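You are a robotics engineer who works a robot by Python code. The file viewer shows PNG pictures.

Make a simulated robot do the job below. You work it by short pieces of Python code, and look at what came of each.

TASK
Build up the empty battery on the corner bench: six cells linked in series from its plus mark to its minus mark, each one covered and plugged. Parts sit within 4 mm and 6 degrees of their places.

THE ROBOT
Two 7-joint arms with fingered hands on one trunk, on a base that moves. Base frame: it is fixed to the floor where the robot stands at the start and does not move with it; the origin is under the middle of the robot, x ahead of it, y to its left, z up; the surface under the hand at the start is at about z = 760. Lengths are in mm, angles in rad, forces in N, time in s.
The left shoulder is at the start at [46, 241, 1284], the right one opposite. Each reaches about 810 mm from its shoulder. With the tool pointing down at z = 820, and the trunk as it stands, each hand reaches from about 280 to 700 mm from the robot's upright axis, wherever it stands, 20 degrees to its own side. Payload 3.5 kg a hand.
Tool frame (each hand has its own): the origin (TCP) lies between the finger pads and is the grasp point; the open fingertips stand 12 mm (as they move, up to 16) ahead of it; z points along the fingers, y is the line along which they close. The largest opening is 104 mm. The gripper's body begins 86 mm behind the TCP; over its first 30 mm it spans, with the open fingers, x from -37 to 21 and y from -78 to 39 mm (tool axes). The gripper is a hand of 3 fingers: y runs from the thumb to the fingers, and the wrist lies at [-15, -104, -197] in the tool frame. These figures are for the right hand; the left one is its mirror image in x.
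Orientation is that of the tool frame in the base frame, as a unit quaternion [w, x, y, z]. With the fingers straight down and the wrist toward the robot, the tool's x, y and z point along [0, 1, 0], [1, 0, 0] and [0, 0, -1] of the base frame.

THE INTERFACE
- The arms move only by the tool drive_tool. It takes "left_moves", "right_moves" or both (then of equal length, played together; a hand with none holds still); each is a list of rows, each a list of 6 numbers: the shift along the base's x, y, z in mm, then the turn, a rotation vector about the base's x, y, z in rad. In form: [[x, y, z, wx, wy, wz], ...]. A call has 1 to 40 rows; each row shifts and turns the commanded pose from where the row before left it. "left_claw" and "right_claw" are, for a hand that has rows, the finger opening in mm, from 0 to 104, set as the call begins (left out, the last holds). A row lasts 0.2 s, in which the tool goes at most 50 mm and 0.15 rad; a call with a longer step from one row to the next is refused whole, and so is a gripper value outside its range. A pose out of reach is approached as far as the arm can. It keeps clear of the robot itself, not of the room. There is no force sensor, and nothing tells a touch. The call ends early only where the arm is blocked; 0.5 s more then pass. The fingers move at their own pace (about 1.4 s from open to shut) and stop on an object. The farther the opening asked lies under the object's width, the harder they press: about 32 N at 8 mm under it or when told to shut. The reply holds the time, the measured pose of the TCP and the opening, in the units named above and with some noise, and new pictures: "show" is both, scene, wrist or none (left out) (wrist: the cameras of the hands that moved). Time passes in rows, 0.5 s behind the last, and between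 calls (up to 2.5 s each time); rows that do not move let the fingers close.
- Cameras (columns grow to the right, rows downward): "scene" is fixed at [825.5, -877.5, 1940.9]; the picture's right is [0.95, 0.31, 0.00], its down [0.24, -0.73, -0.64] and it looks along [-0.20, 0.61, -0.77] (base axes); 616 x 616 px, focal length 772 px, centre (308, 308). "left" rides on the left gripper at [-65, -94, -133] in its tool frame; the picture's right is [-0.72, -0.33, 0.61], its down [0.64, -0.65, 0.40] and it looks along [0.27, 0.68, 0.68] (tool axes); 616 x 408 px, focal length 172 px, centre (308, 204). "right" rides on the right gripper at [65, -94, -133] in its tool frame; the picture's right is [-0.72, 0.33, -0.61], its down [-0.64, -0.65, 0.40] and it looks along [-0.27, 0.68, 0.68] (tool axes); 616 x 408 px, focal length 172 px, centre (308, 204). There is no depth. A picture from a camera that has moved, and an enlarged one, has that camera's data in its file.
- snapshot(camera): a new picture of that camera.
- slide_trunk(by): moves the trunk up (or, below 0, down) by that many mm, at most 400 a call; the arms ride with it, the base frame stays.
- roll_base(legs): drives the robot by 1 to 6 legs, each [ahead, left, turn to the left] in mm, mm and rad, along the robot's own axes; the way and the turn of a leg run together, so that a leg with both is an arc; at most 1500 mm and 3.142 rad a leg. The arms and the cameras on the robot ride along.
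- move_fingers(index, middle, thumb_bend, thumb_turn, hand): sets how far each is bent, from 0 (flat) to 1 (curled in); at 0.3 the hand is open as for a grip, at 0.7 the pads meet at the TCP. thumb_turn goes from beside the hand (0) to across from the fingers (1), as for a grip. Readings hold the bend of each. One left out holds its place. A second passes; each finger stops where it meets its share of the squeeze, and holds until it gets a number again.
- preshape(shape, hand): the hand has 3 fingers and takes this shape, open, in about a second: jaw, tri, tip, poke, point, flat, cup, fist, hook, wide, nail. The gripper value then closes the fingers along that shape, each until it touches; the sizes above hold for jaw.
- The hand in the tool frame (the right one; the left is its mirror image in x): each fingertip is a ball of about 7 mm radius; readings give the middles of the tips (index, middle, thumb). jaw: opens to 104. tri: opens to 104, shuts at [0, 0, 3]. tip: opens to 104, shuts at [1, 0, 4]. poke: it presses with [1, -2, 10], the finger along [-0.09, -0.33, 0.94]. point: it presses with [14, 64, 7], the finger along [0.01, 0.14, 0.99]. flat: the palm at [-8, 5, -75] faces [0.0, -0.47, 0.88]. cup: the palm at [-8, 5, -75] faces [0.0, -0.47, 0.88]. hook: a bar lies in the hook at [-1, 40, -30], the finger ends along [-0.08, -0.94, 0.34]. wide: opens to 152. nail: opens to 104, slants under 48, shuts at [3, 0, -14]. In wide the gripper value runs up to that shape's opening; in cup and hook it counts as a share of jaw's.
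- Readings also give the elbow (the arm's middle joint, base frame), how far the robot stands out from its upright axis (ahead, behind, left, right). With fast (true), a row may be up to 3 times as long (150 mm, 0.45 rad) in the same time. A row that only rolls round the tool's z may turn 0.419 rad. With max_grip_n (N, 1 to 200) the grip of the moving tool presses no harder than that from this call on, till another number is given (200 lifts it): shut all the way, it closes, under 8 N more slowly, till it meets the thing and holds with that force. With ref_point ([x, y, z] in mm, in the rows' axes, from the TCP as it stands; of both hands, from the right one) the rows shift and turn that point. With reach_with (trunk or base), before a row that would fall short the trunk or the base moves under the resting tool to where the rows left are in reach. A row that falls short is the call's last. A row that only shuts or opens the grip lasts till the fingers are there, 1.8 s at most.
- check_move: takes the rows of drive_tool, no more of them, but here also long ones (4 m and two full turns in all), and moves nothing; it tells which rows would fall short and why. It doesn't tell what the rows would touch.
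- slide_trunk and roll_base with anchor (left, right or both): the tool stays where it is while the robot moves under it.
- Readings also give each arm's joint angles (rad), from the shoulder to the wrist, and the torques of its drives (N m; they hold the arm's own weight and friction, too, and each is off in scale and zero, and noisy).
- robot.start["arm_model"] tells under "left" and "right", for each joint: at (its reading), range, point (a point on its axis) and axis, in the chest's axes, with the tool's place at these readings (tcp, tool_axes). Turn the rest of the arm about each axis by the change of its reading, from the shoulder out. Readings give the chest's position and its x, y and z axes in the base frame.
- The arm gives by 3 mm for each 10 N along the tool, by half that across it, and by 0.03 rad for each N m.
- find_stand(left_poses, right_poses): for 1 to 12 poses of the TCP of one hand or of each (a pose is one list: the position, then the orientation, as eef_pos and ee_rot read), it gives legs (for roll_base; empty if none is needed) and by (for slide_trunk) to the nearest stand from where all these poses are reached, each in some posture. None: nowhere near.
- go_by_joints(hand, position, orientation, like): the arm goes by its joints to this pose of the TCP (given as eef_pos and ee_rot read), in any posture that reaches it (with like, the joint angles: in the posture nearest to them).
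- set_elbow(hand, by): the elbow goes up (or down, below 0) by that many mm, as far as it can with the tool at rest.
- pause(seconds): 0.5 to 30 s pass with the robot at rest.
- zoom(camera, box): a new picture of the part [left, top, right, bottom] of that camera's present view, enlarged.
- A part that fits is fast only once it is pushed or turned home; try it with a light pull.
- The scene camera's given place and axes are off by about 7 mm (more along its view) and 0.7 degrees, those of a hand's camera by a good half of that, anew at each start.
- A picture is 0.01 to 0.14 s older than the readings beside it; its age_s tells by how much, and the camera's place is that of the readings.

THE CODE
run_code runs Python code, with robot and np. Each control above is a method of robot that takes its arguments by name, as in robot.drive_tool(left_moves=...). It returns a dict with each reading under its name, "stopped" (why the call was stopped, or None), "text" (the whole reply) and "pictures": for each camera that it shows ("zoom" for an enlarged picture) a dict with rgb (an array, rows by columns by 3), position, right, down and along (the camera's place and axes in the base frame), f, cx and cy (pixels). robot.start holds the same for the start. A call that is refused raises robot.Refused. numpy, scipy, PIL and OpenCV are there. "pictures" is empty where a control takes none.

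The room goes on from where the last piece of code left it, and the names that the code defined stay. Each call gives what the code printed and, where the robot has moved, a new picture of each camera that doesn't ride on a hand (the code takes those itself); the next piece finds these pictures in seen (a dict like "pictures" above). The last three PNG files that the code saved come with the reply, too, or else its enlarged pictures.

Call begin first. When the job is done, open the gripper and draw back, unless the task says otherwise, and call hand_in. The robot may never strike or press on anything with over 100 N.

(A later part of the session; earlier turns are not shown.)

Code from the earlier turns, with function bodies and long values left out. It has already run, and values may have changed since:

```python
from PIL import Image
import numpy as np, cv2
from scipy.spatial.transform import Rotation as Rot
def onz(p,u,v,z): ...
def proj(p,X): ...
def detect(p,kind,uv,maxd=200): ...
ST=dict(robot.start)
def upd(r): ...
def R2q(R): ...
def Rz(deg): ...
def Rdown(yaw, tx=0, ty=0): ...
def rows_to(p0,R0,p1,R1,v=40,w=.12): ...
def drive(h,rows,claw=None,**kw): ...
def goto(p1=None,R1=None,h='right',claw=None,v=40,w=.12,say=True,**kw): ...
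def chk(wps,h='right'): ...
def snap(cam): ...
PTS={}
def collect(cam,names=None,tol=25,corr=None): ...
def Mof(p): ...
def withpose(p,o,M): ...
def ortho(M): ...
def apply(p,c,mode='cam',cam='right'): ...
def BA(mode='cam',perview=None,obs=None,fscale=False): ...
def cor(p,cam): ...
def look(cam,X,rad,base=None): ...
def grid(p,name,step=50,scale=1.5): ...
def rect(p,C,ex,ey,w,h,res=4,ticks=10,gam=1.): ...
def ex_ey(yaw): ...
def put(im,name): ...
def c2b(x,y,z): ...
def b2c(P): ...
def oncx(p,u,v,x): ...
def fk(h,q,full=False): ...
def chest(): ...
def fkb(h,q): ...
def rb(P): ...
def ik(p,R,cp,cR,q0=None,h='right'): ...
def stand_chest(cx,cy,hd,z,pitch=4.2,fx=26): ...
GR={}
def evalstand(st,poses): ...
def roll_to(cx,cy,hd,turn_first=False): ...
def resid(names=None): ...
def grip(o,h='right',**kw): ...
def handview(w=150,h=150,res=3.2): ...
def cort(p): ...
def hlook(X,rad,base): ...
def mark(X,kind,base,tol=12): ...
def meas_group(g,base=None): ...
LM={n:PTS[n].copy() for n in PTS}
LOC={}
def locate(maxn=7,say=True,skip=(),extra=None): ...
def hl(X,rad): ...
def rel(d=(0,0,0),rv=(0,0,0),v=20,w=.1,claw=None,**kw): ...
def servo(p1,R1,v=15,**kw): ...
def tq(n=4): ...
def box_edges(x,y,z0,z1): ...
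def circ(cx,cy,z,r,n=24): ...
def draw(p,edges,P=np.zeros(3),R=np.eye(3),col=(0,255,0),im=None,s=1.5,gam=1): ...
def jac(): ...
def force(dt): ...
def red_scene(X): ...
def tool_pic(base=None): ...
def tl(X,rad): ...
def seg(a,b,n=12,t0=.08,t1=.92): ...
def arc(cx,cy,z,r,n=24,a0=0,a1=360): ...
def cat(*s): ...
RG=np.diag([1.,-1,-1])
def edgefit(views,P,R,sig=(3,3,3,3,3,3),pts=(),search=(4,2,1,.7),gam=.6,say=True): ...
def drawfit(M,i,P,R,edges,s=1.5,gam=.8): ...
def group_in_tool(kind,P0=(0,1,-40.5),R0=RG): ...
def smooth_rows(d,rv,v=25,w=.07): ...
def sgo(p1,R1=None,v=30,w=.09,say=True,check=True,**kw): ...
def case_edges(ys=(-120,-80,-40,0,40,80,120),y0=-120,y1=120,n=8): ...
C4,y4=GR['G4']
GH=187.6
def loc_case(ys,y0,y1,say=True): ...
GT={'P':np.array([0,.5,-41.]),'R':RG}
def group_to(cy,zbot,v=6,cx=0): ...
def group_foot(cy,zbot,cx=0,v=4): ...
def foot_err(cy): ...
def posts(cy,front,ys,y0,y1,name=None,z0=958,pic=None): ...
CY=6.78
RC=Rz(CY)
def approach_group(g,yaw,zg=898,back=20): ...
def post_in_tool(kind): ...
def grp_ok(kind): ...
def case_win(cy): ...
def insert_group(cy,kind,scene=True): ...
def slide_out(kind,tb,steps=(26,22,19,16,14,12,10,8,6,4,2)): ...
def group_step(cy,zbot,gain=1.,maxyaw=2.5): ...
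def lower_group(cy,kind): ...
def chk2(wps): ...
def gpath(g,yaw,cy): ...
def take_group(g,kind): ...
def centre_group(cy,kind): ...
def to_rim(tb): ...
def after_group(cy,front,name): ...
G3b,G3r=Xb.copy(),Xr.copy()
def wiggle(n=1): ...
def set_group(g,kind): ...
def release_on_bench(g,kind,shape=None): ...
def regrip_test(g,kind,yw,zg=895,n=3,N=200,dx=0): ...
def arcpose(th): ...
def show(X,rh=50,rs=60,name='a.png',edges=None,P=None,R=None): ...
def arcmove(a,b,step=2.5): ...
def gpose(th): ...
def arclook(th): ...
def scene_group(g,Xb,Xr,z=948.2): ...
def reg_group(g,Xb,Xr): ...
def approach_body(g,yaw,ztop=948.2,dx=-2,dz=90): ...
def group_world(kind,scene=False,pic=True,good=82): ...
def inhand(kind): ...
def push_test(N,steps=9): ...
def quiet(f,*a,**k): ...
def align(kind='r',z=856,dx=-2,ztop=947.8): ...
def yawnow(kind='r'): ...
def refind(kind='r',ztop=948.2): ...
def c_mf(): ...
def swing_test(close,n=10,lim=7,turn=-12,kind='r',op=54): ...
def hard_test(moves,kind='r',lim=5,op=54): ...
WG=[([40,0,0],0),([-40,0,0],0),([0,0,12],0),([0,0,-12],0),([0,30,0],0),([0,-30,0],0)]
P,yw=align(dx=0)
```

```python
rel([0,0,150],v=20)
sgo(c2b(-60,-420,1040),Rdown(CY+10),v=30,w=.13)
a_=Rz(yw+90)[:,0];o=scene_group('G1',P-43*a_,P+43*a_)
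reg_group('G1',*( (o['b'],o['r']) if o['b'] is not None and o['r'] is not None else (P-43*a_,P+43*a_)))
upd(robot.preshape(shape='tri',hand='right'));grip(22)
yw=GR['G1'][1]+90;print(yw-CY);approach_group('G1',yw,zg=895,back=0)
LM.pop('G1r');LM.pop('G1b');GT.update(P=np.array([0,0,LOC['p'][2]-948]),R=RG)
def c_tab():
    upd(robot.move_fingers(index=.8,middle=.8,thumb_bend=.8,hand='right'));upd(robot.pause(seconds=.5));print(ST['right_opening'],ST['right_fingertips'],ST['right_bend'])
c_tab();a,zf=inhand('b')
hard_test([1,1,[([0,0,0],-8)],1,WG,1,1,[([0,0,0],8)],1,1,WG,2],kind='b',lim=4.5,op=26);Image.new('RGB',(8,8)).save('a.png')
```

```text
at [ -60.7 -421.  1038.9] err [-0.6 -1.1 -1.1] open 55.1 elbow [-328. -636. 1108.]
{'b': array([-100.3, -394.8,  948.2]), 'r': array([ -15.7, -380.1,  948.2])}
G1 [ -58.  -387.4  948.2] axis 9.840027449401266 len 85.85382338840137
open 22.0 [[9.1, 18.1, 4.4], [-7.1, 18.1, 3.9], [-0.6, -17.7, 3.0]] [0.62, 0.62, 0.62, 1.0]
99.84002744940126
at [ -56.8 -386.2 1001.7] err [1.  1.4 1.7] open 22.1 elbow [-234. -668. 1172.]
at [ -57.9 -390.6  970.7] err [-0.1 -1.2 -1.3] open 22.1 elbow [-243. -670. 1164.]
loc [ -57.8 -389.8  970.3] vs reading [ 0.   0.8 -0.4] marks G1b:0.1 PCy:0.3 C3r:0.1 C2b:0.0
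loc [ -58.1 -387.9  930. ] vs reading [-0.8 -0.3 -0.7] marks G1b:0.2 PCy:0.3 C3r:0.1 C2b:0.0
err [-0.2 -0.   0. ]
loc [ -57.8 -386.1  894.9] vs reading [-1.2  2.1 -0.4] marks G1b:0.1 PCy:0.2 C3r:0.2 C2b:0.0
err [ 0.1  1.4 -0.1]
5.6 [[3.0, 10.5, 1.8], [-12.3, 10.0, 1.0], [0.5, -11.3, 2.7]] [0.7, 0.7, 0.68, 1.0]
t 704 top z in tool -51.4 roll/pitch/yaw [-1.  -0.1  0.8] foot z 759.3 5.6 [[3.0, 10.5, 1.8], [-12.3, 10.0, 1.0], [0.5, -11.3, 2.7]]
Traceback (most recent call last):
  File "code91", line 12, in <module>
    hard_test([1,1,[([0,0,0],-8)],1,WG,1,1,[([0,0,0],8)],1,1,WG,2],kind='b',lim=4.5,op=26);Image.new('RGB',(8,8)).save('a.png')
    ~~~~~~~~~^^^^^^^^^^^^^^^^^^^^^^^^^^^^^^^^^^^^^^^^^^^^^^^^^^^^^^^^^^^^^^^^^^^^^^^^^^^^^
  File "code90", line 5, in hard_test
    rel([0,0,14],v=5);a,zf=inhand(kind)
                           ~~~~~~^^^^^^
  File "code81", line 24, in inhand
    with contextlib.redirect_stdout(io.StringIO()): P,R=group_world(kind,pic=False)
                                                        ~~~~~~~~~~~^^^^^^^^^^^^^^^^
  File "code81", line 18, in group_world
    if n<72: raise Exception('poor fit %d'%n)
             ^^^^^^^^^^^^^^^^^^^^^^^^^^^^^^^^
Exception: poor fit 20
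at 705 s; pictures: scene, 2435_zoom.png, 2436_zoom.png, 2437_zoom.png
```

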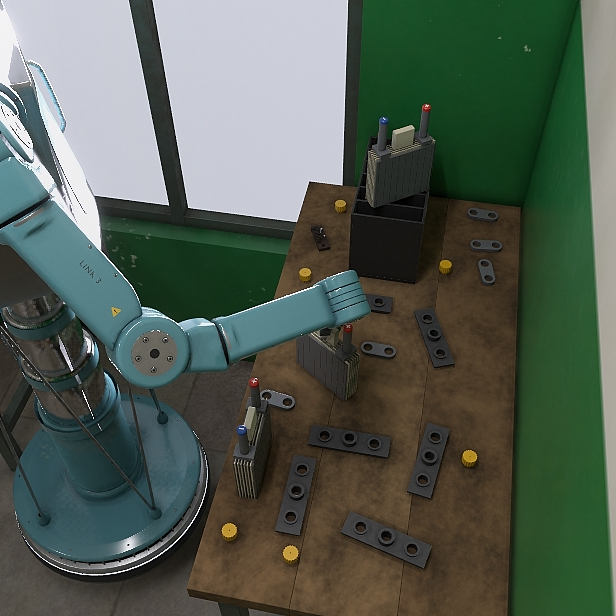

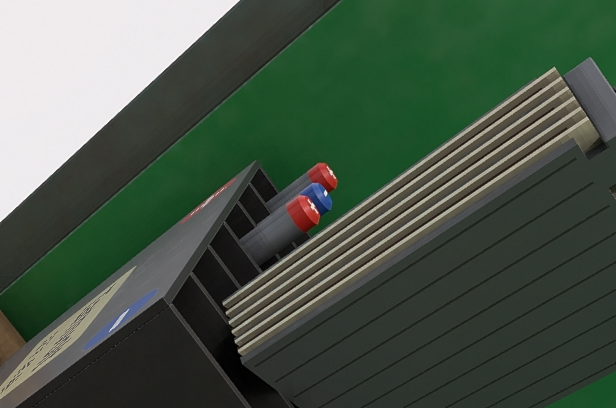

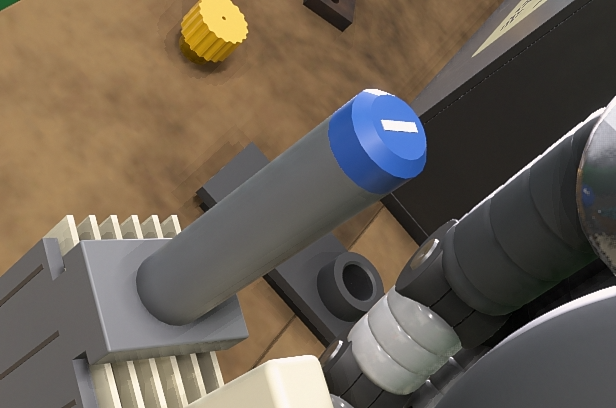

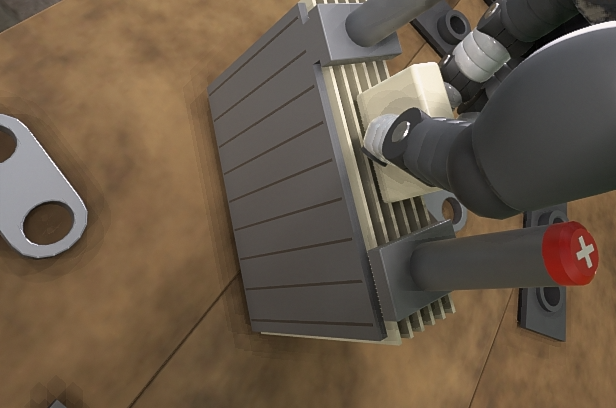

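```python
print(ST['right_fingertips'],ST['right_opening'])
rel([0,0,-15],v=8);print(ST['right_fingertips'],ST['right_opening']);upd(robot.drive_tool(right_moves=[[0]*6]*4,right_claw=44));upd(robot.pause(seconds=2));locate()
pz,ps=show(LOC['p']+[0,0,0],110,120,'a.png')
```

```text
[[1.8, 10.8, 1.5], [-11.1, 1.4, -3.6], [11.9, -7.6, 3.9]] 6.3
[[1.8, 10.8, 1.5], [-11.8, 0.3, -5.4], [11.2, -9.0, 3.2]] 6.4
loc [ -58.2 -386.8  894.8] vs reading [-0.4  1.  -0.4] marks PCy:0.1 C3r:0.2 C2b:0.0
at 710 s; pictures: scene, a.png
```

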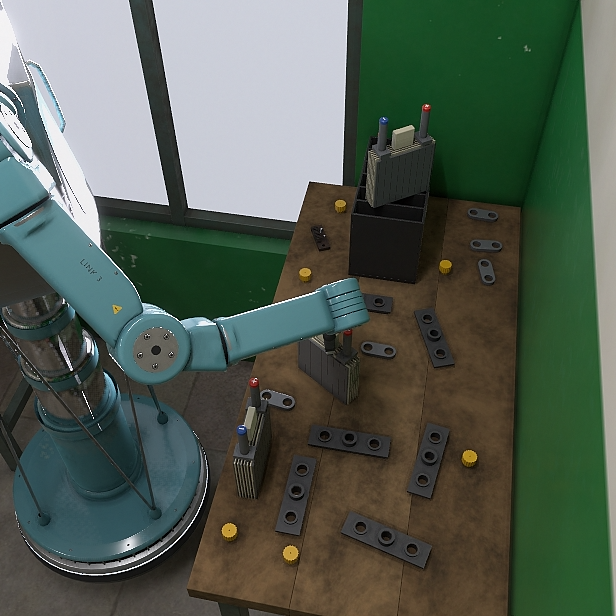

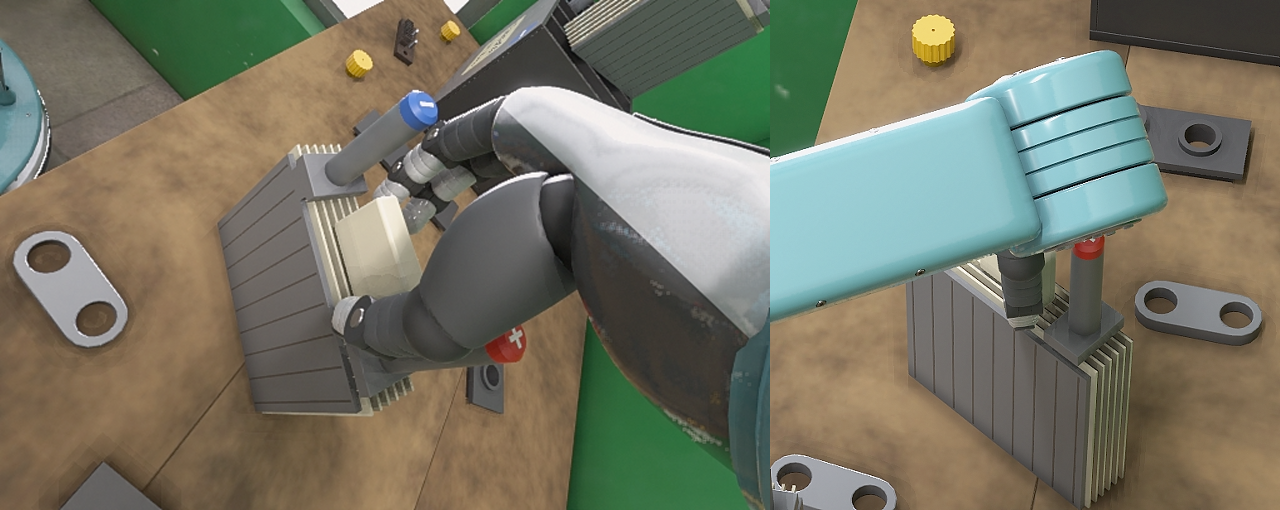

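```python
Xr_=onz(pz,509/1.25,342/1.25,948.2);Xb_=onz(pz,425/1.25,106/1.25,948.2);print(b2c(Xb_),b2c(Xr_))
rel([0,0,110],v=15);upd(robot.preshape(shape='jaw',hand='right'));grip(48)
sgo(c2b(-30,-560,1080),Rdown(CY+50),v=30);o=scene_group('G1',Xb_,Xr_);reg_group('G1',o['b'],o['r'])
o4=scene_group('G4',PTS['G4b'],PTS['G4r'])
roll_to(-495,-262,33)
o3=scene_group('G3',G3b,G3r,z=1117.3)
C4=GR['G4'][0]
def bpose(x,y,zfoot,yaw): return c2b(x,y,zfoot+95.6),Rdown(CY+yaw)
chk2([([*C4[:2],995],Rdown(8.6)),([*C4[:2],856],Rdown(8.6)),([*C4[:2],900],Rdown(8.6)),bpose(20,-540,805,30),bpose(100,-400,805,70),bpose(90,-300,965,90),bpose(0,-60,965,99),bpose(0,-60,929,99)])
chk2([(c2b(10,-200,1180),Rdown(CY+110)),(c2b(10,-47,1165),Rdown(CY+127)),bpose(10,-47,929,127),bpose(0,-20,935,99),(c2b(0,-20,1165),Rdown(CY+99)),(c2b(0,-20,935),Rdown(CY+90))])
```

```text
[ -98.2 -367.9  948.2] [ -29.3 -415.8  948.2]
open 47.8 [[5.8, 29.4, 4.1], [-11.2, 31.3, 3.5], [0.1, -32.2, 3.4]] [0.52, 0.52, 0.52, 1.0]
at [ -29.8 -559.3 1080.2] err [0.1 0.7 0.2] open 48.4 elbow [-315. -789. 1199.]
{'b': None, 'r': None}
Traceback (most recent call last):
  File "code93", line 4, in <module>
    sgo(c2b(-30,-560,1080),Rdown(CY+50),v=30);o=scene_group('G1',Xb_,Xr_);reg_group('G1',o['b'],o['r'])
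                                                                          ~~~~~~~~~^^^^^^^^^^^^^^^^^^^^
  File "code78", line 9, in reg_group
    LM[g+'b'],LM[g+'r']=Xb.copy(),Xr.copy();GR[g]=((Xb+Xr)/2,np.degrees(np.arctan2(*(Xr-Xb)[[1,0]])));print(g,b2c(GR[g][0]),'axis',GR[g][1]-CY,'len',np.linalg.norm(Xr-Xb))
                        ^^^^^^^
AttributeError: 'NoneType' object has no attribute 'copy'
at 718 s; pictures: scene, 2457_zoom.png, 2458_zoom.png
```

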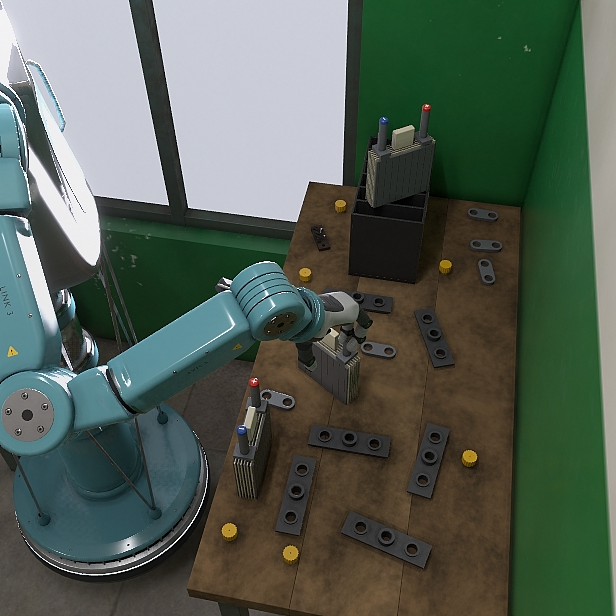

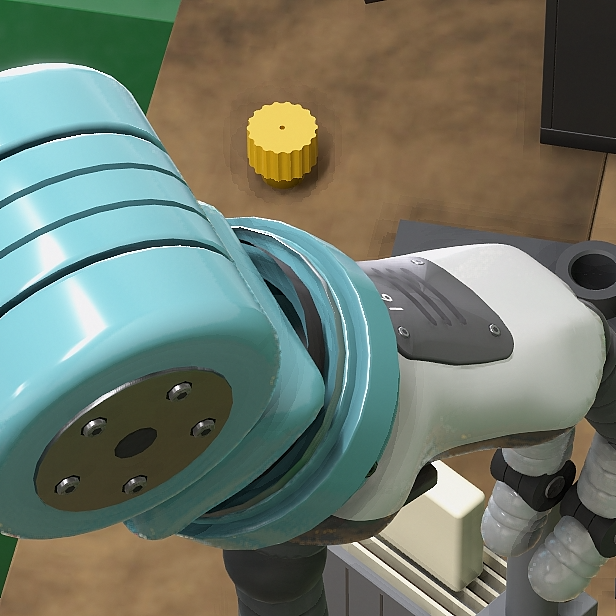

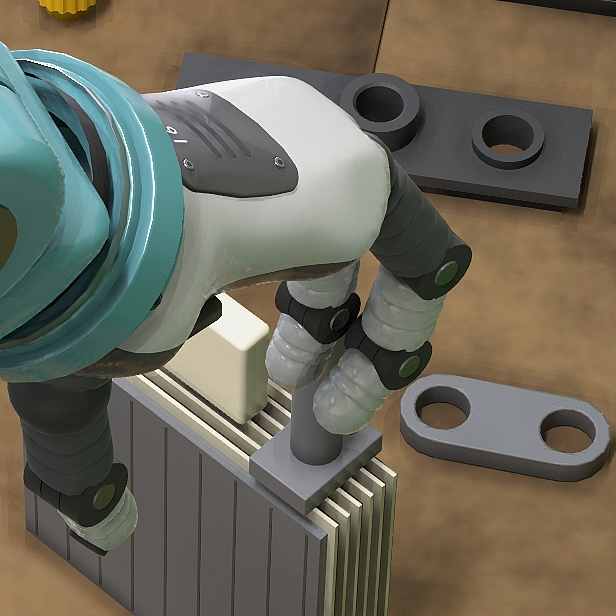

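```python
def find_group(g,Xb,Xr,z=948.2):
    locate(say=False,skip=(g,));out={}
    for k,X in(('b',Xb),('r',Xr)):
        X=np.array([*X[:2],z]);c=[]
        p=look('scene',X,30);uv=detect(p,k,proj(p,X),40)
        if uv is not None: c.append(onz(p,*uv,z))
        if (X-LOC['o'])@LOC['b']['along']>50:
            p=hl(X,25);uv=detect(p,k,proj(p,X),10*p['f']/((X-p['position'])@p['along']))
            if uv is not None: c.append(onz(p,*uv,z))
        print(k,[b2c(v) for v in c]);out[k]=np.mean(c,0)
    reg_group(g,out['b'],out['r'])
find_group('G1',Xb_,Xr_)
roll_to(-495,-262,33)
C4=GR['G4'][0]
def bpose(x,y,zfoot,yaw): return c2b(x,y,zfoot+95.6),Rdown(CY+yaw)
chk2([([*C4[:2],995],Rdown(8.6)),([*C4[:2],856],Rdown(8.6)),([*C4[:2],900],Rdown(8.6)),bpose(20,-540,805,30),bpose(100,-400,805,70),bpose(90,-300,965,90),bpose(0,-60,965,99),bpose(0,-60,929,99)])
chk2([(c2b(10,-200,1180),Rdown(CY+110)),(c2b(10,-47,1165),Rdown(CY+127)),bpose(10,-47,929,127),bpose(0,-20,935,99),(c2b(0,-20,1165),Rdown(CY+99)),(c2b(0,-20,935),Rdown(CY+90))])
```

```text
b [array([ -97.5, -365.9,  948.2])]
r [array([ -25.4, -412.5,  948.2])]
G1 [ -61.4 -389.2  948.2] axis -32.84186011192654 len 85.88369351588295
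base [-490.  -265.9] hd 32.9 R [  63.  -443.  1079.1] L [-629.3   35.9  600.7]
16 every row is in reach
12 every row is in reach
at 720 s; pictures: scene, 2466_zoom.png, 2467_zoom.png, 2468_zoom.png
```

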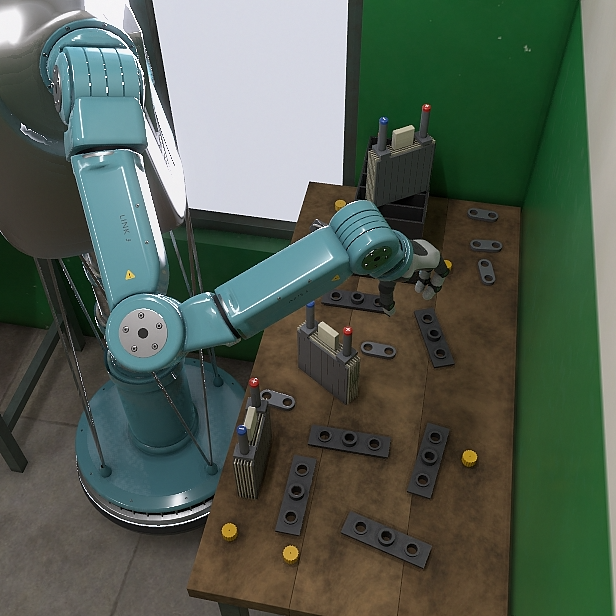

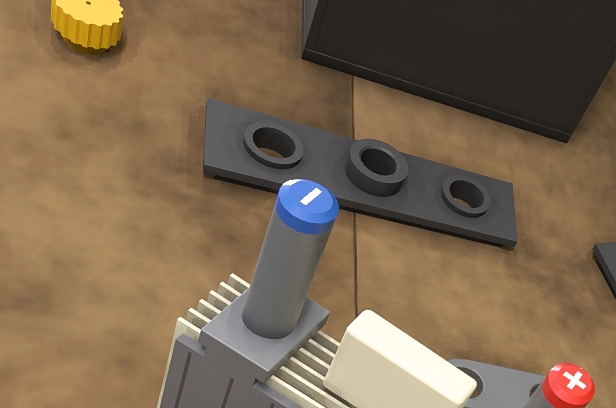

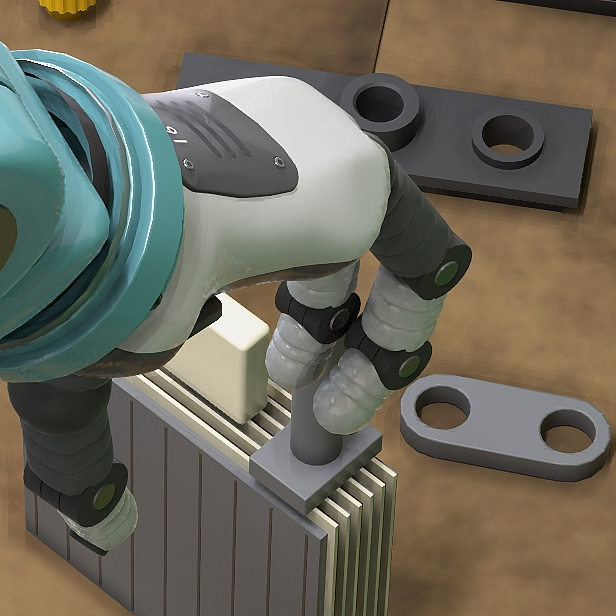

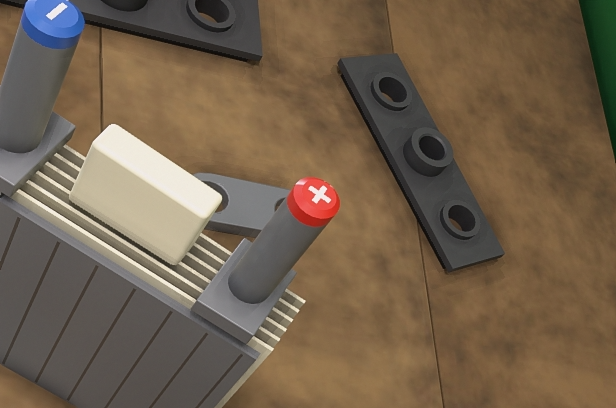

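```python
ZT=1117.2
sgo(c2b(50,-260,1185),Rdown(CY+90),v=35,w=.12);sgo(c2b(40,-100,1185),Rdown(CY+120),v=30)
find_group('G3',G3b,G3r,ZT)
yw=GR['G3'][1]+90;approach_body('G3',yw,ztop=ZT,dx=-1,dz=92);LM.pop('G3r');LM.pop('G3b');P,R=group_world('b');pz,ps=show(LOC['p']+[0,0,-20],110,130,'a.png')
```

```text
at [  51.  -259.6 1184.5] err [ 1.   0.5 -0.5] open 48.4 elbow [ -93. -547. 1240.]
at [  39.   -99.5 1186.5] err [-1.   0.4  1.5] open 48.4 elbow [ -64. -382. 1279.]
b [array([ -24.3,  -74.1, 1117.2])]
r [array([  44.6,  -22.9, 1117.2])]
G3 [  10.2  -48.5 1117.2] axis 36.62238695606831 len 85.8050939120848
at [   8.5  -50.5 1161. ] err [-0.7 -1.5 -1.2] open 48.4 elbow [ -73. -342. 1278.]
loc [   9.1  -51.7 1160.8] vs reading [ 0.7 -1.2 -0.2] marks G3b:0.1 C3r:1.3 C2b:0.1 C1b:0.2 C1r:0.1 PBy:0.1 PCy:0.1
loc [   9.4  -49.9 1091.7] vs reading [ 0.4 -1.5  0.2] marks G3b:0.1 C3r:2.8 C2b:0.0 C1b:5.5 PBy:0.1 PCy:0.1
err [ 0.1 -0.8 -0.5]
loc [   9.5  -49.4 1026.4] vs reading [-0.4 -1.1  1.1] marks G3b:0.1 PBy:0.1 PCy:0.1
err [ 0.1 -0.4  1.2]
fit 80 top [  10.1  -48.2 1117.1] bottom [ 10.2 -49.2 929.5] yaw 36.85 top in tool [ -1.    0.3 -90.7]
at 731 s; pictures: scene, a.png
```

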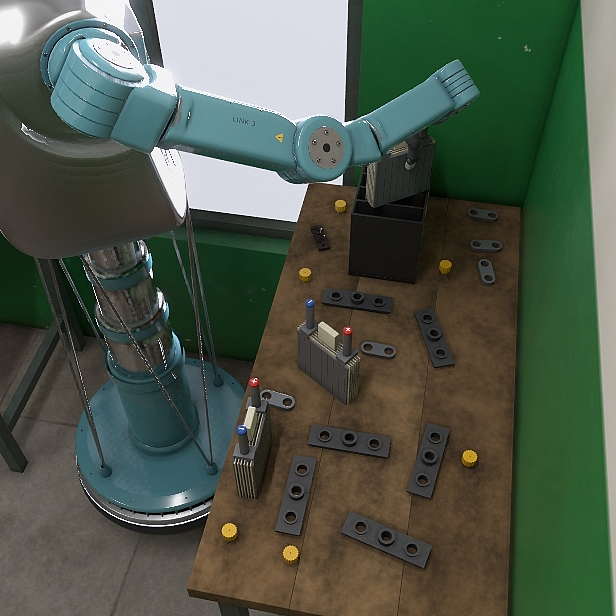

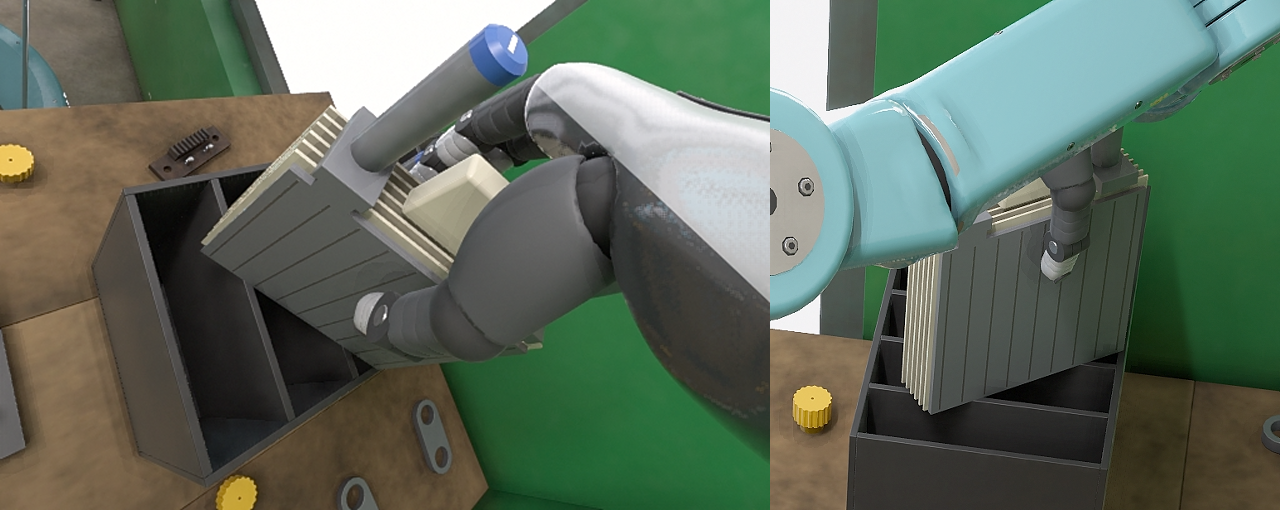

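```python
def group_goal(cx,cy,zfoot,yaw):
    Pd=c2b(cx,cy,zfoot+GH);Rt=Rz(CY+180+yaw)@GT['R'].T;return Pd-Rt@GT['P'],Rt
def smooth_to(pt,Rt,v=15,w=.08):
    return drive('right',smooth_rows(pt-LOC['p'],Rot.from_matrix(Rt@LOC['R'].T).as_rotvec(),v,w))
def measure(kind,cy,pic=False):
    loc_case(*case_win(cy),False);P,R=group_world(kind,pic=pic,good=78);return P,R
grip(42);c_mf();rel([0,0,14],v=5);a,zf=inhand('b');assert abs(a[2])<6 and zf>934
smooth_to(*group_goal(5,-36,939,14));a,zf=inhand('b');assert abs(a[2])<7
smooth_to(*group_goal(0,-20,935,10),v=8);P,R=measure('b',-20,True)
```

```text
open 43.2 [[6.0, 28.2, 3.6], [-10.8, 28.1, 4.2], [-0.1, -27.9, 2.1]] [0.54, 0.54, 0.53, 1.0]
27.2 [[7.6, 19.3, 3.1], [-11.9, 19.0, 1.8], [0.3, -23.0, 5.0]] [0.62, 0.62, 0.63, 1.0]
t 735 top z in tool -88.6 roll/pitch/yaw [-2.9  0.8  1.5] foot z 943.0 27.3 [[7.6, 19.3, 3.1], [-12.3, 17.7, 1.9], [1.8, -22.4, 4.8]]
t 737 top z in tool -88.5 roll/pitch/yaw [-3.1  1.1  1.9] foot z 937.5 27.3 [[7.6, 19.3, 3.1], [-12.3, 17.7, 1.9], [1.8, -22.4, 4.8]]
fit 94 top [   1.7  -20.6 1122.7] bottom [ -0.9 -21.  935.2] yaw 9.70 top in tool [ -3.5  -7.3 -88.2]
at 739 s; pictures: scene, a.png
```

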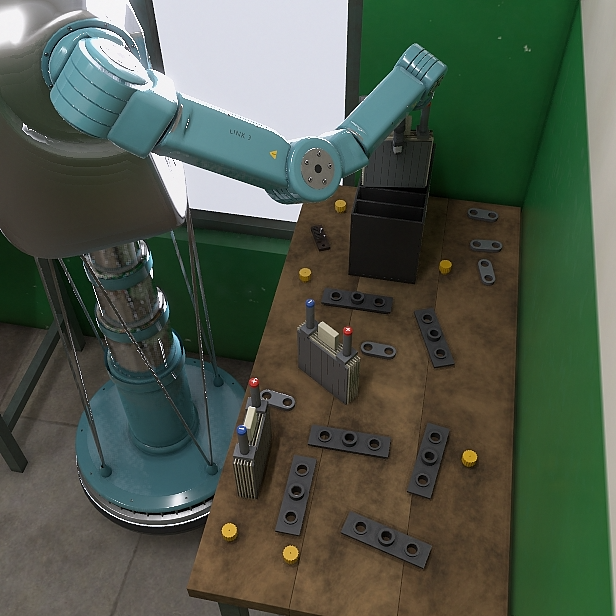

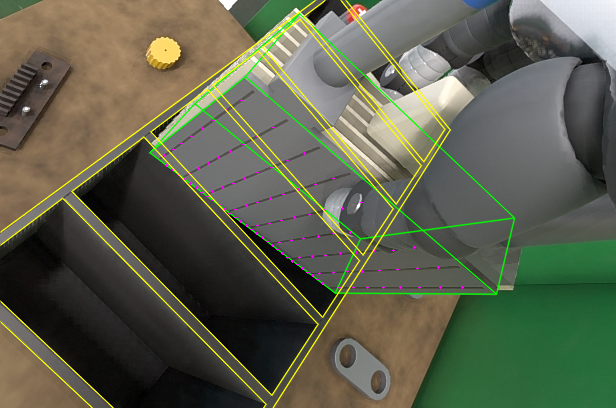

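```python
def set_on_rim(cy,kind):
    P,R=GT['Pw'],GT['Rw'];B=P+R@[0,0,-GH];t0=np.array(ST['right_joint torques']);d=c2b(0,cy,929.3)-B
    rel(d*[1,1,0]+[0,0,d[2]+1.5],v=3);rel([0,0,-7],v=2);print('set down',force(np.array(ST['right_joint torques'])-t0));measure(kind,cy)
    upd(robot.drive_tool(right_moves=[[0]*6]*4,right_claw=48,max_grip_n=200));upd(robot.pause(seconds=1.5))
    P0=GT['Pw'];R0=GT['Rw'];loc_case(*case_win(cy),False);GT.update(P=LOC['R'].T@(P0-LOC['p']),R=LOC['R'].T@R0);return group_world(kind,good=78)
P,R=set_on_rim(-20,'b');print(ST['right_fingertips'])
```

```text
set down [-1.2 -2.3 13. ]
fit 91 top [   0.9  -18.4 1117.3] bottom [  0.5 -19.4 929.7] yaw 9.69 top in tool [ -2.7  -6.9 -89.1]
fit 79 top [   1.2  -18.6 1117.2] bottom [  0.8 -19.3 929.6] yaw 9.63 top in tool [ -2.7  -6.8 -93.9]
[[5.6, 31.3, 4.2], [-10.7, 30.5, 4.3], [0.3, -32.2, 3.7]]
at 743 s; pictures: scene, a.png
```

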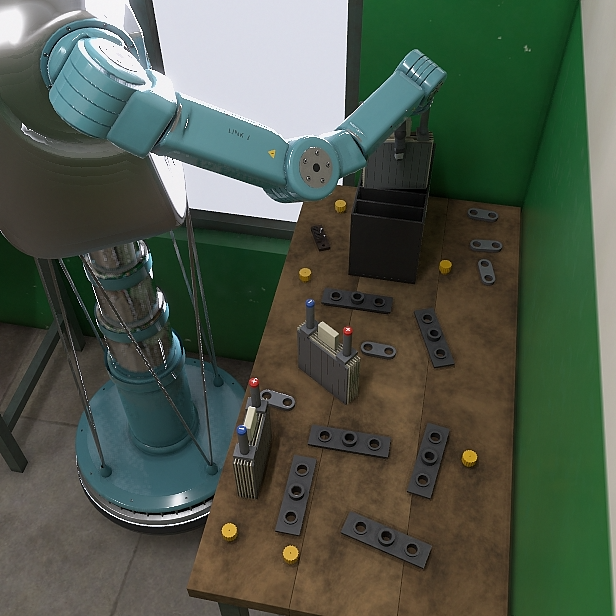

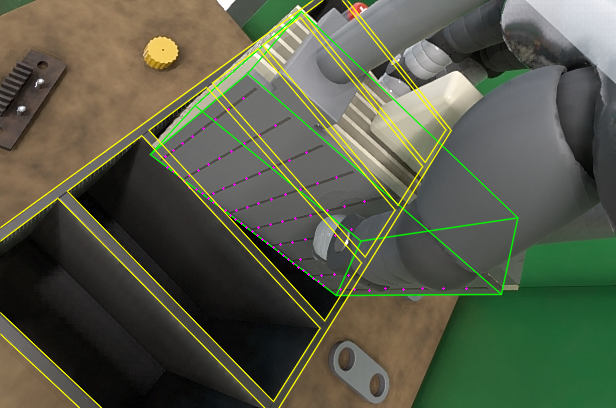

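```python
def to_tab(g,kind,cy):
    P,R=GT['Pw'],GT['Rw'];P=np.array([*P[:2],P[2]]);yw=np.degrees(np.arctan2(R[1,0],R[0,0]))-90;Rt=Rdown(yw);T=(P+R@[0,0,-50])-.5*Rt[:,0]
    rel([0,0,45],v=10);servo_=np.array([*T[:2],1165.])-(LOC['p']+[0,0,45]);rel(servo_,Rot.from_matrix(Rt@LOC['R'].T).as_rotvec(),v=15)
    upd(robot.preshape(shape='tip',hand='right'));grip(24)
    for z in(1100,1075,1063.5,1063.5):
        loc_case(*case_win(cy),False)
        if z<1090:
            GT.update(P=LOC['R'].T@(P-LOC['p']),R=LOC['R'].T@R);P,R=quiet(group_world,kind,pic=False);T=(P+R@[0,0,-50])-.5*Rt[:,0]
        servo([*T[:2],z],Rt,v=8)
    loc_case(*case_win(cy),False);GT.update(P=LOC['R'].T@(P-LOC['p']),R=LOC['R'].T@R);P,R=group_world(kind);print('tab in tool',GT['P']+GT['R']@[0,0,-50],np.degrees(Rot.from_matrix(GT['R']@RG.T).as_rotvec()),ST['right_fingertips'])
to_tab('G3','b',-20)
```

```text
open 21.0 [[-0.3, 18.8, 3.5], [-9.2, -4.2, -47.4], [-0.4, -20.2, 3.3]] [0.6, 0.93, 0.62, 1.0]
fit 100 top [   0.9  -18.3 1117. ] bottom [  0.6 -19.2 929.4] yaw 9.72 top in tool [  0.2  -0.2 -53.6]
tab in tool [ 0.3 -0.4 -3.6] [ 0.3  0.1 -0.2] [[-0.3, 18.8, 3.5], [-9.2, -4.2, -47.4], [-0.4, -20.2, 3.3]]
at 755 s; pictures: scene, a.png
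```

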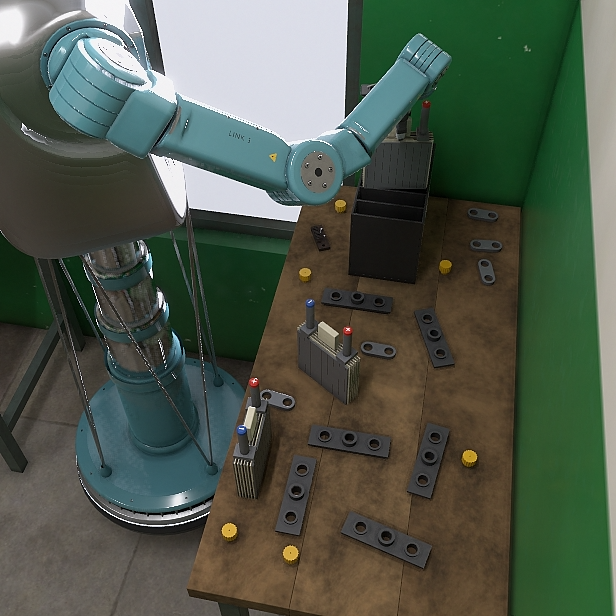

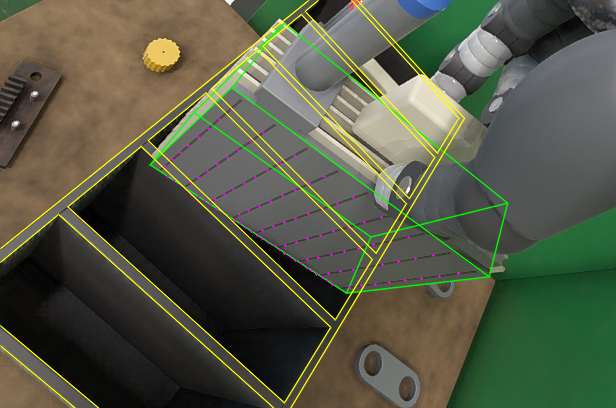

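```python
def tab_insert(cy,kind):
    P,R=GT['Pw'],GT['Rw'];yaw=np.degrees(np.arctan2(-R[1,0],-R[0,0]))-CY;d=c2b(0,cy+3,0)-(P+R@[0,0,-GH]);d[2]=0
    grip(0,max_grip_n=200)
    drive('right',[[0,0,3.5,0,0,0]]*3+smooth_rows(d,[0,0,np.radians(-yaw)],10,.045))
    for i in range(5):
        try:
            loc_case(*case_win(cy),False);group_world(kind,pic=False);m=foot_err(cy)
            ih=np.degrees(Rot.from_matrix(GT['R']@RG.T).as_rotvec());print('   in hand',ih,'t',ST['t'])
            assert abs(ih[2])<7
        except Exception as e:
            rel([0,0,-11],v=6);raise
        if m>.7: return True
        P,R=GT['Pw'],GT['Rw'];B=P+R@[0,0,-GH];yaw=np.degrees(np.arctan2(-R[1,0],-R[0,0]))-CY
        drive('right',smooth_rows(c2b(0,cy,935)-B,[0,0,-np.radians(yaw)],3,.015))
    rel([0,0,-9],v=6);raise Exception('not centred')
tab_insert(-20,'b');tb=lower_group(-20,'b');to_rim(tb)
pz,ps=show(c2b(0,-20,940),60,70)
```

```text
open 3.1 [[0.4, 8.6, 4.0], [-8.4, -3.6, -53.9], [-0.2, -10.9, 3.1]] [0.68, 0.97, 0.68, 1.0]
fit 102 top [  -0.1  -14.  1126.6] bottom [  0.2 -17.7 939.1] yaw 4.18 top in tool [  0.    0.6 -53.2]
   margins x 1.8 y -4.7  z 938.7
   in hand [ 0.9  0.2 -4.2] t 759.7
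fit 102 top [  -0.8  -17.4 1122.8] bottom [ -0.7 -20.3 935.3] yaw -1.43 top in tool [  0.3   0.2 -53.1]
   margins x 1.9 y 0.2  z 934.9
   in hand [ 0.6  0.4 -2.6] t 761.5
fit 102 top [   1.3  -17.  1122. ] bottom [ -1.5 -20.3 934.5] yaw -0.49 top in tool [ -0.5   0.4 -53. ]
   margins x 1.4 y 1.2  z 933.3
   in hand [ 0.6  1.1 -2.5] t 762.4
entry [ 0.1  0.5 -0. ]
[1.2 0.1 0.3]
[1.7 0.4 0.2]
loc [  0.1 -19.8 950.8] vs reading [-1.7 -1.2 -0.1] marks C3r:0.2 C2b:0.0 C1r:0.1 PAy:0.1
[ 43.   -2.  -54.4]
loc [  0.5 -19.8 943.8] vs reading [-0.8 -0.7 -2.4] marks C3r:0.2 C2b:0.0 C1r:0.1 PAy:0.0
942.5 [-0.1 -0.3  0.6]
941.2 [ 0.4  0.5 -0.3]
939.9 [ 0.2 -0.1  0.4]
938.6 [ 0.2  0.3 -0. ]
rim [0.1 0.  1. ]
loc [  0.7 -19.5 935.7] vs reading [-0.9 -0.8 -0.9] marks C3r:0.2 C2b:0.0 C1r:0.1 PAy:0.1
at 778 s; pictures: scene, a.png
```

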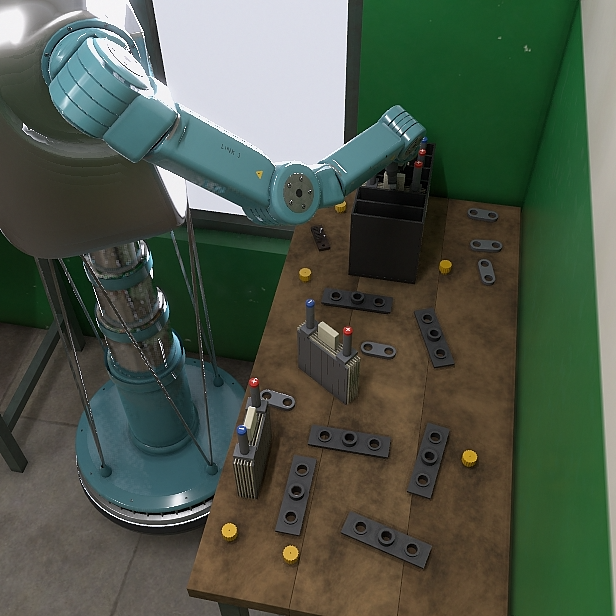

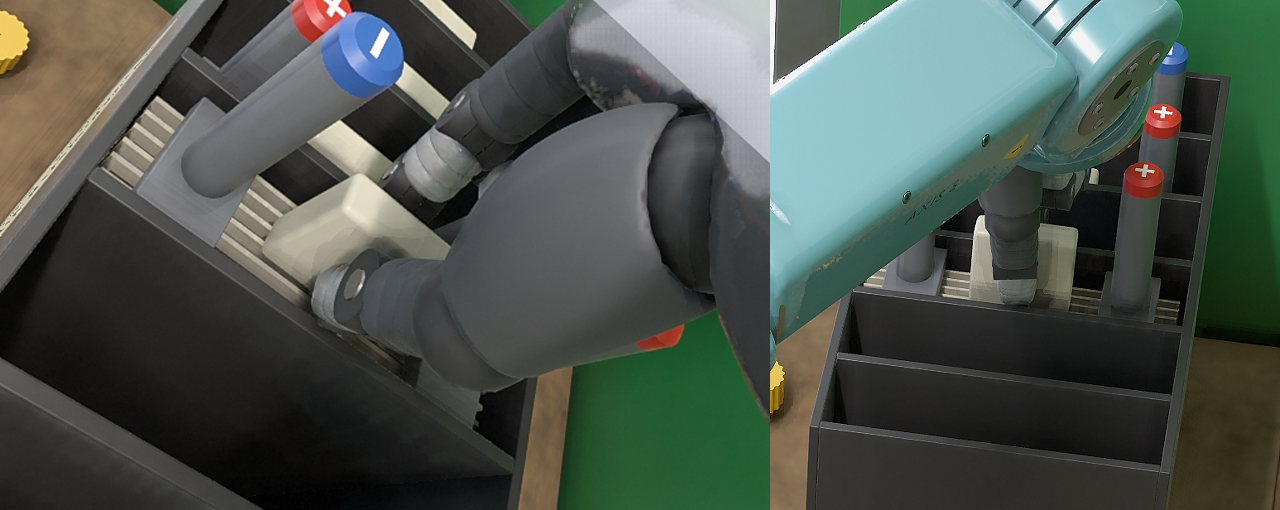

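```python
def to_rim(tb,n=5):
    for i in range(n):
        rel([0,0,-1.0],v=1.5);f=force(tq(1)-tb)
        if f[2]>2.0 or np.hypot(*f[:2])>3: break
    print('rim',f);locate()
to_rim(tb,4);slide_out('b',tb,steps=(26,23,21,19,17,15,13,11,9,6,3))
def after_group(cy,front,name):
    sgo(c2b(60,cy-130,1030),Rdown(CY+50),v=40,w=.12);upd(robot.preshape(shape='jaw',hand='right'));grip(48);locate();posts(cy,front,0,0,0,name=name,z0=954.8);grid(hl(c2b(0,cy+20,930),100),'a.png',scale=1.1)
after_group(-20,'b','C4')
```

```text
rim [-0.9  1.5  3.9]
loc [  0.8 -18.7 932.4] vs reading [ 0.2 -0.8 -1.1] marks C3r:0.2 C2b:0.0 C1r:0.1 PAy:0.0
26 [ 43.   -1.3 -54.2] 2.6 [-1.1  1.6  2.8]
23 [ 43.   -0.7 -53.7] 3.0 [-1.1  1.7  3. ]
21 [ 43.   -1.4 -54.2] 3.0 [-1.1  1.9  2.9]
19 [ 43.   -0.6 -53.4] 3.4 [-1.   2.   2.9]
17 [ 43.   -0.5 -53.2] 3.0 [-0.8  1.4  4. ]
15 [ 43.   -1.8 -54.3] 3.1 [-1.7  1.4  3.3]
13 [ 43.   16.4 -19.4] 2.7 [4.1 4.  4.6]
11 [ 43.   95.8 -10.3] 0.2 [ 0.  -0.7 14.3]
at [  59.5 -151.9 1030.2] err [-0.3 -1.9  0.2] open 7.1 elbow [-139. -473. 1161.]
open 47.7 [[6.0, 31.4, 4.5], [-11.3, 31.6, 3.3], [0.2, -31.6, 2.8]] [0.52, 0.52, 0.51, 1.0]
loc [  59.4 -152.9 1030.2] vs reading [ 0.  -1.4  0. ] marks C3r:0.4 C3b:0.6 C2b:0.1 C2r:0.3 C1r:0.2 C1b:0.1 PCy:0.0
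b [-45.1 -20.8 954.8] one view
r [ 41.  -19.4 955.3] [0.3, 0.3]
at 797 s; pictures: scene, a.png
```

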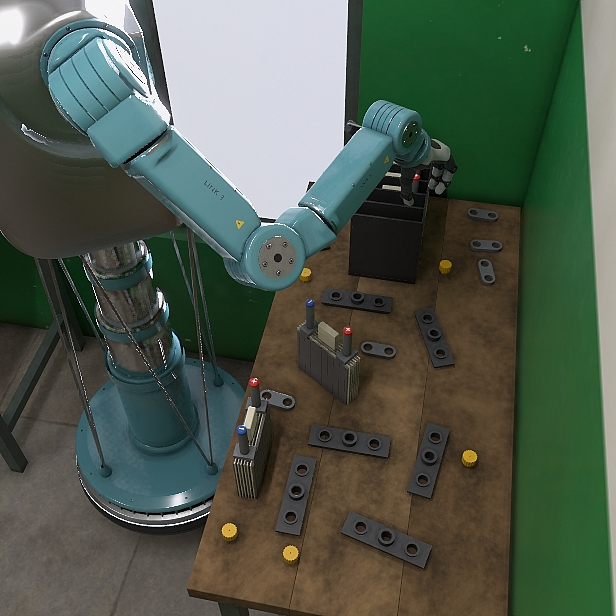

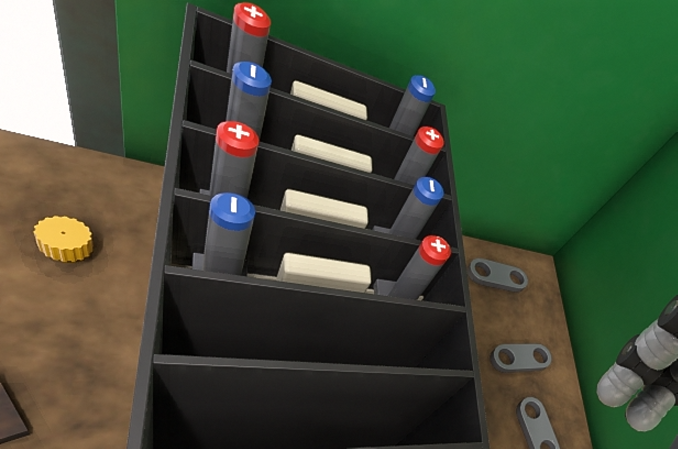

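```python
def body_pick(g,kind,yw):
    approach_body(g,yw,dx=-1,dz=92);LM.pop(g+'r');LM.pop(g+'b');group_world(kind,pic=False,good=78)
    grip(42);c_mf();rel([0,0,14],v=5);a,zf=inhand(kind);upd(robot.pause(seconds=1));a2,zf=inhand(kind)
    if abs(a2[2])>5 or abs(a2[2]-a[2])>1.5 or zf<765:
        rel([0,0,-15],v=5);grip(50);raise Exception('unsteady')
def carry(wps,kind):
    for w in wps:
        smooth_to(*group_goal(*w),v=25,w=.1);a,zf=inhand(kind);assert abs(a[2])<8 and GT['P'][2]<-82
sgo(c2b(-30,-330,1030),Rdown(CY+57),v=35);find_group('G1',LM['G1b'],LM['G1r'])
body_pick('G1','b',GR['G1'][1]+90)
carry([(-55,-380,805,-25),(0,-290,970,5),(0,-102,965,10),(0,-100,937,10)],'b');P,R=measure('b',-100,True)
```

```text
at [ -29.2 -328.7 1029.8] err [ 0.6  1.4 -0.2] open 48.4 elbow [-214. -666. 1217.]
b [array([ -97.5, -366. ,  948.2]), array([ -97.8, -365.5,  948.2])]
r [array([ -25.5, -412.6,  948.2]), array([ -26. , -411.8,  948.2])]
G1 [ -61.7 -389.   948.2] axis -32.838512208605806 len 85.61444301598586
at [ -63.  -390.   993.2] err [-0.2 -1.6  0. ] open 48.4 elbow [-269. -708. 1244.]
loc [ -63.8 -389.9  993.9] vs reading [-0.9 -0.   0.7] marks G1b:0.1 PCy:0.3 C4b:0.6 C4r:0.1 C3r:0.6 PDy:0.1 C3b:0.5
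loc [ -61.4 -387.8  923. ] vs reading [-0.7 -1.5  0.3] marks G1b:0.1 PCy:0.2 C4b:0.7 PDy:0.1 C4r:0.5 C3r:0.7 C3b:0.6
err [ 1.1  0.8 -0.2]
loc [ -63.1 -388.2  856.4] vs reading [ 0.5 -1.5  0.7] marks G1b:0.1 PCy:0.1 C4r:0.9 C3b:0.8 C2r:0.1 PAy:0.2 C1b:0.1
err [-0.6  0.1  0.2]
fit 82 top [ -61.2 -388.9  947.9] bottom [ -61.9 -389.5  760.3] yaw -32.78 top in tool [ -1.7   1.2 -91.5]
open 40.9 [[5.4, 27.3, 4.3], [-10.7, 28.9, 4.2], [-0.5, -26.0, 2.7]] [0.55, 0.54, 0.55, 1.0]
27.0 [[8.3, 18.7, 2.9], [-9.9, 19.0, 1.8], [1.4, -22.7, 5.0]] [0.62, 0.62, 0.63, 1.0]
t 808 top z in tool -89.9 roll/pitch/yaw [-2.9  1.5  0.6] foot z 772.3 27.1 [[7.7, 18.0, 2.7], [-10.0, 18.0, 2.4], [1.4, -22.7, 5.0]]
t 809 top z in tool -89.8 roll/pitch/yaw [-2.8  1.6  0.6] foot z 773.9 27.1 [[7.7, 18.0, 2.7], [-10.0, 18.0, 2.4], [1.4, -22.7, 5.0]]
t 810 top z in tool -89.6 roll/pitch/yaw [-3.   2.2  0.9] foot z 802.1 27.1 [[7.7, 18.0, 2.7], [-10.0, 18.0, 2.4], [1.4, -22.7, 5.0]]
t 814 top z in tool -89.0 roll/pitch/yaw [-3.   3.1  1.2] foot z 969.8 27.1 [[9.2, 18.0, 3.0], [-10.0, 18.0, 2.4], [1.4, -22.7, 5.0]]
t 816 top z in tool -88.6 roll/pitch/yaw [-3.1  4.1  1.5] foot z 964.0 27.1 [[9.2, 18.0, 3.0], [-10.0, 18.0, 2.4], [3.4, -23.8, 5.0]]
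t 817 top z in tool -88.3 roll/pitch/yaw [-2.9  4.5  1.6] foot z 936.6 27.1 [[9.2, 18.0, 3.0], [-10.0, 18.0, 2.4], [3.4, -23.8, 5.0]]
fit 96 top [   0.5 -100.1 1125.6] bottom [  -0.9 -101.1  938. ] yaw 9.66 top in tool [ -7.6  -7.3 -88.3]
at 817 s; pictures: scene, a.png
```

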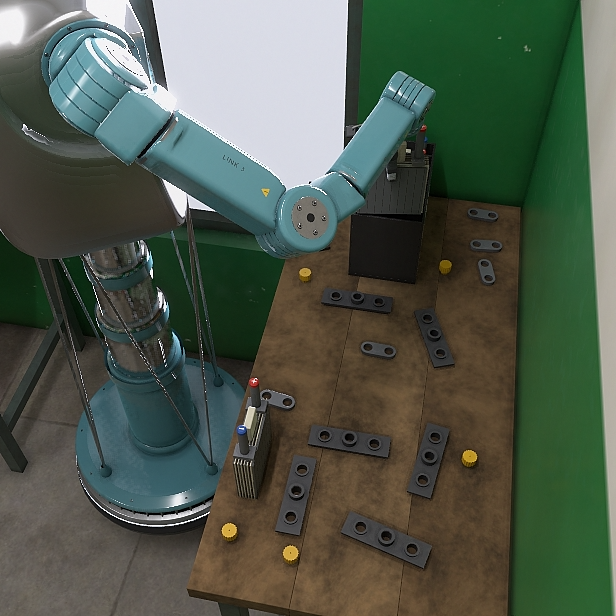

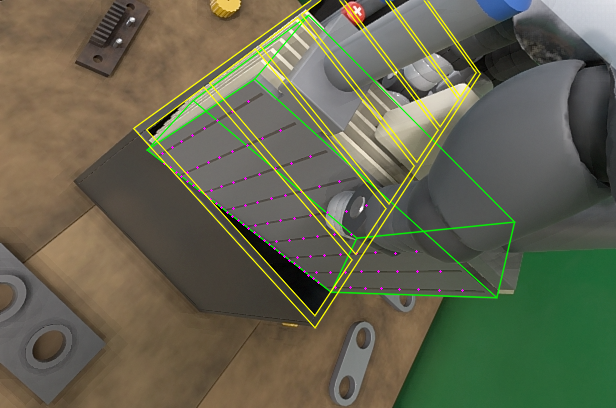

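```python
def case_win(cy):
    ys=tuple(y for y in(cy-140,cy-100,cy-60) if y>=-120) or(-120,);return ys,max(-120,cy-160),max(cy-50,-100)
P,R=set_on_rim(-100,'b')
```

```text
set down [ 1.4 -1.7 11.6]
fit 93 top [   1.4  -99.  1117.2] bottom [   1.1 -100.2  929.6] yaw 9.60 top in tool [ -7.4  -7.4 -89.1]
fit 84 top [   1.5  -98.8 1117. ] bottom [   1.1 -100.1  929.4] yaw 9.57 top in tool [ -7.7  -7.7 -93.3]
at 823 s; pictures: scene, a.png
```

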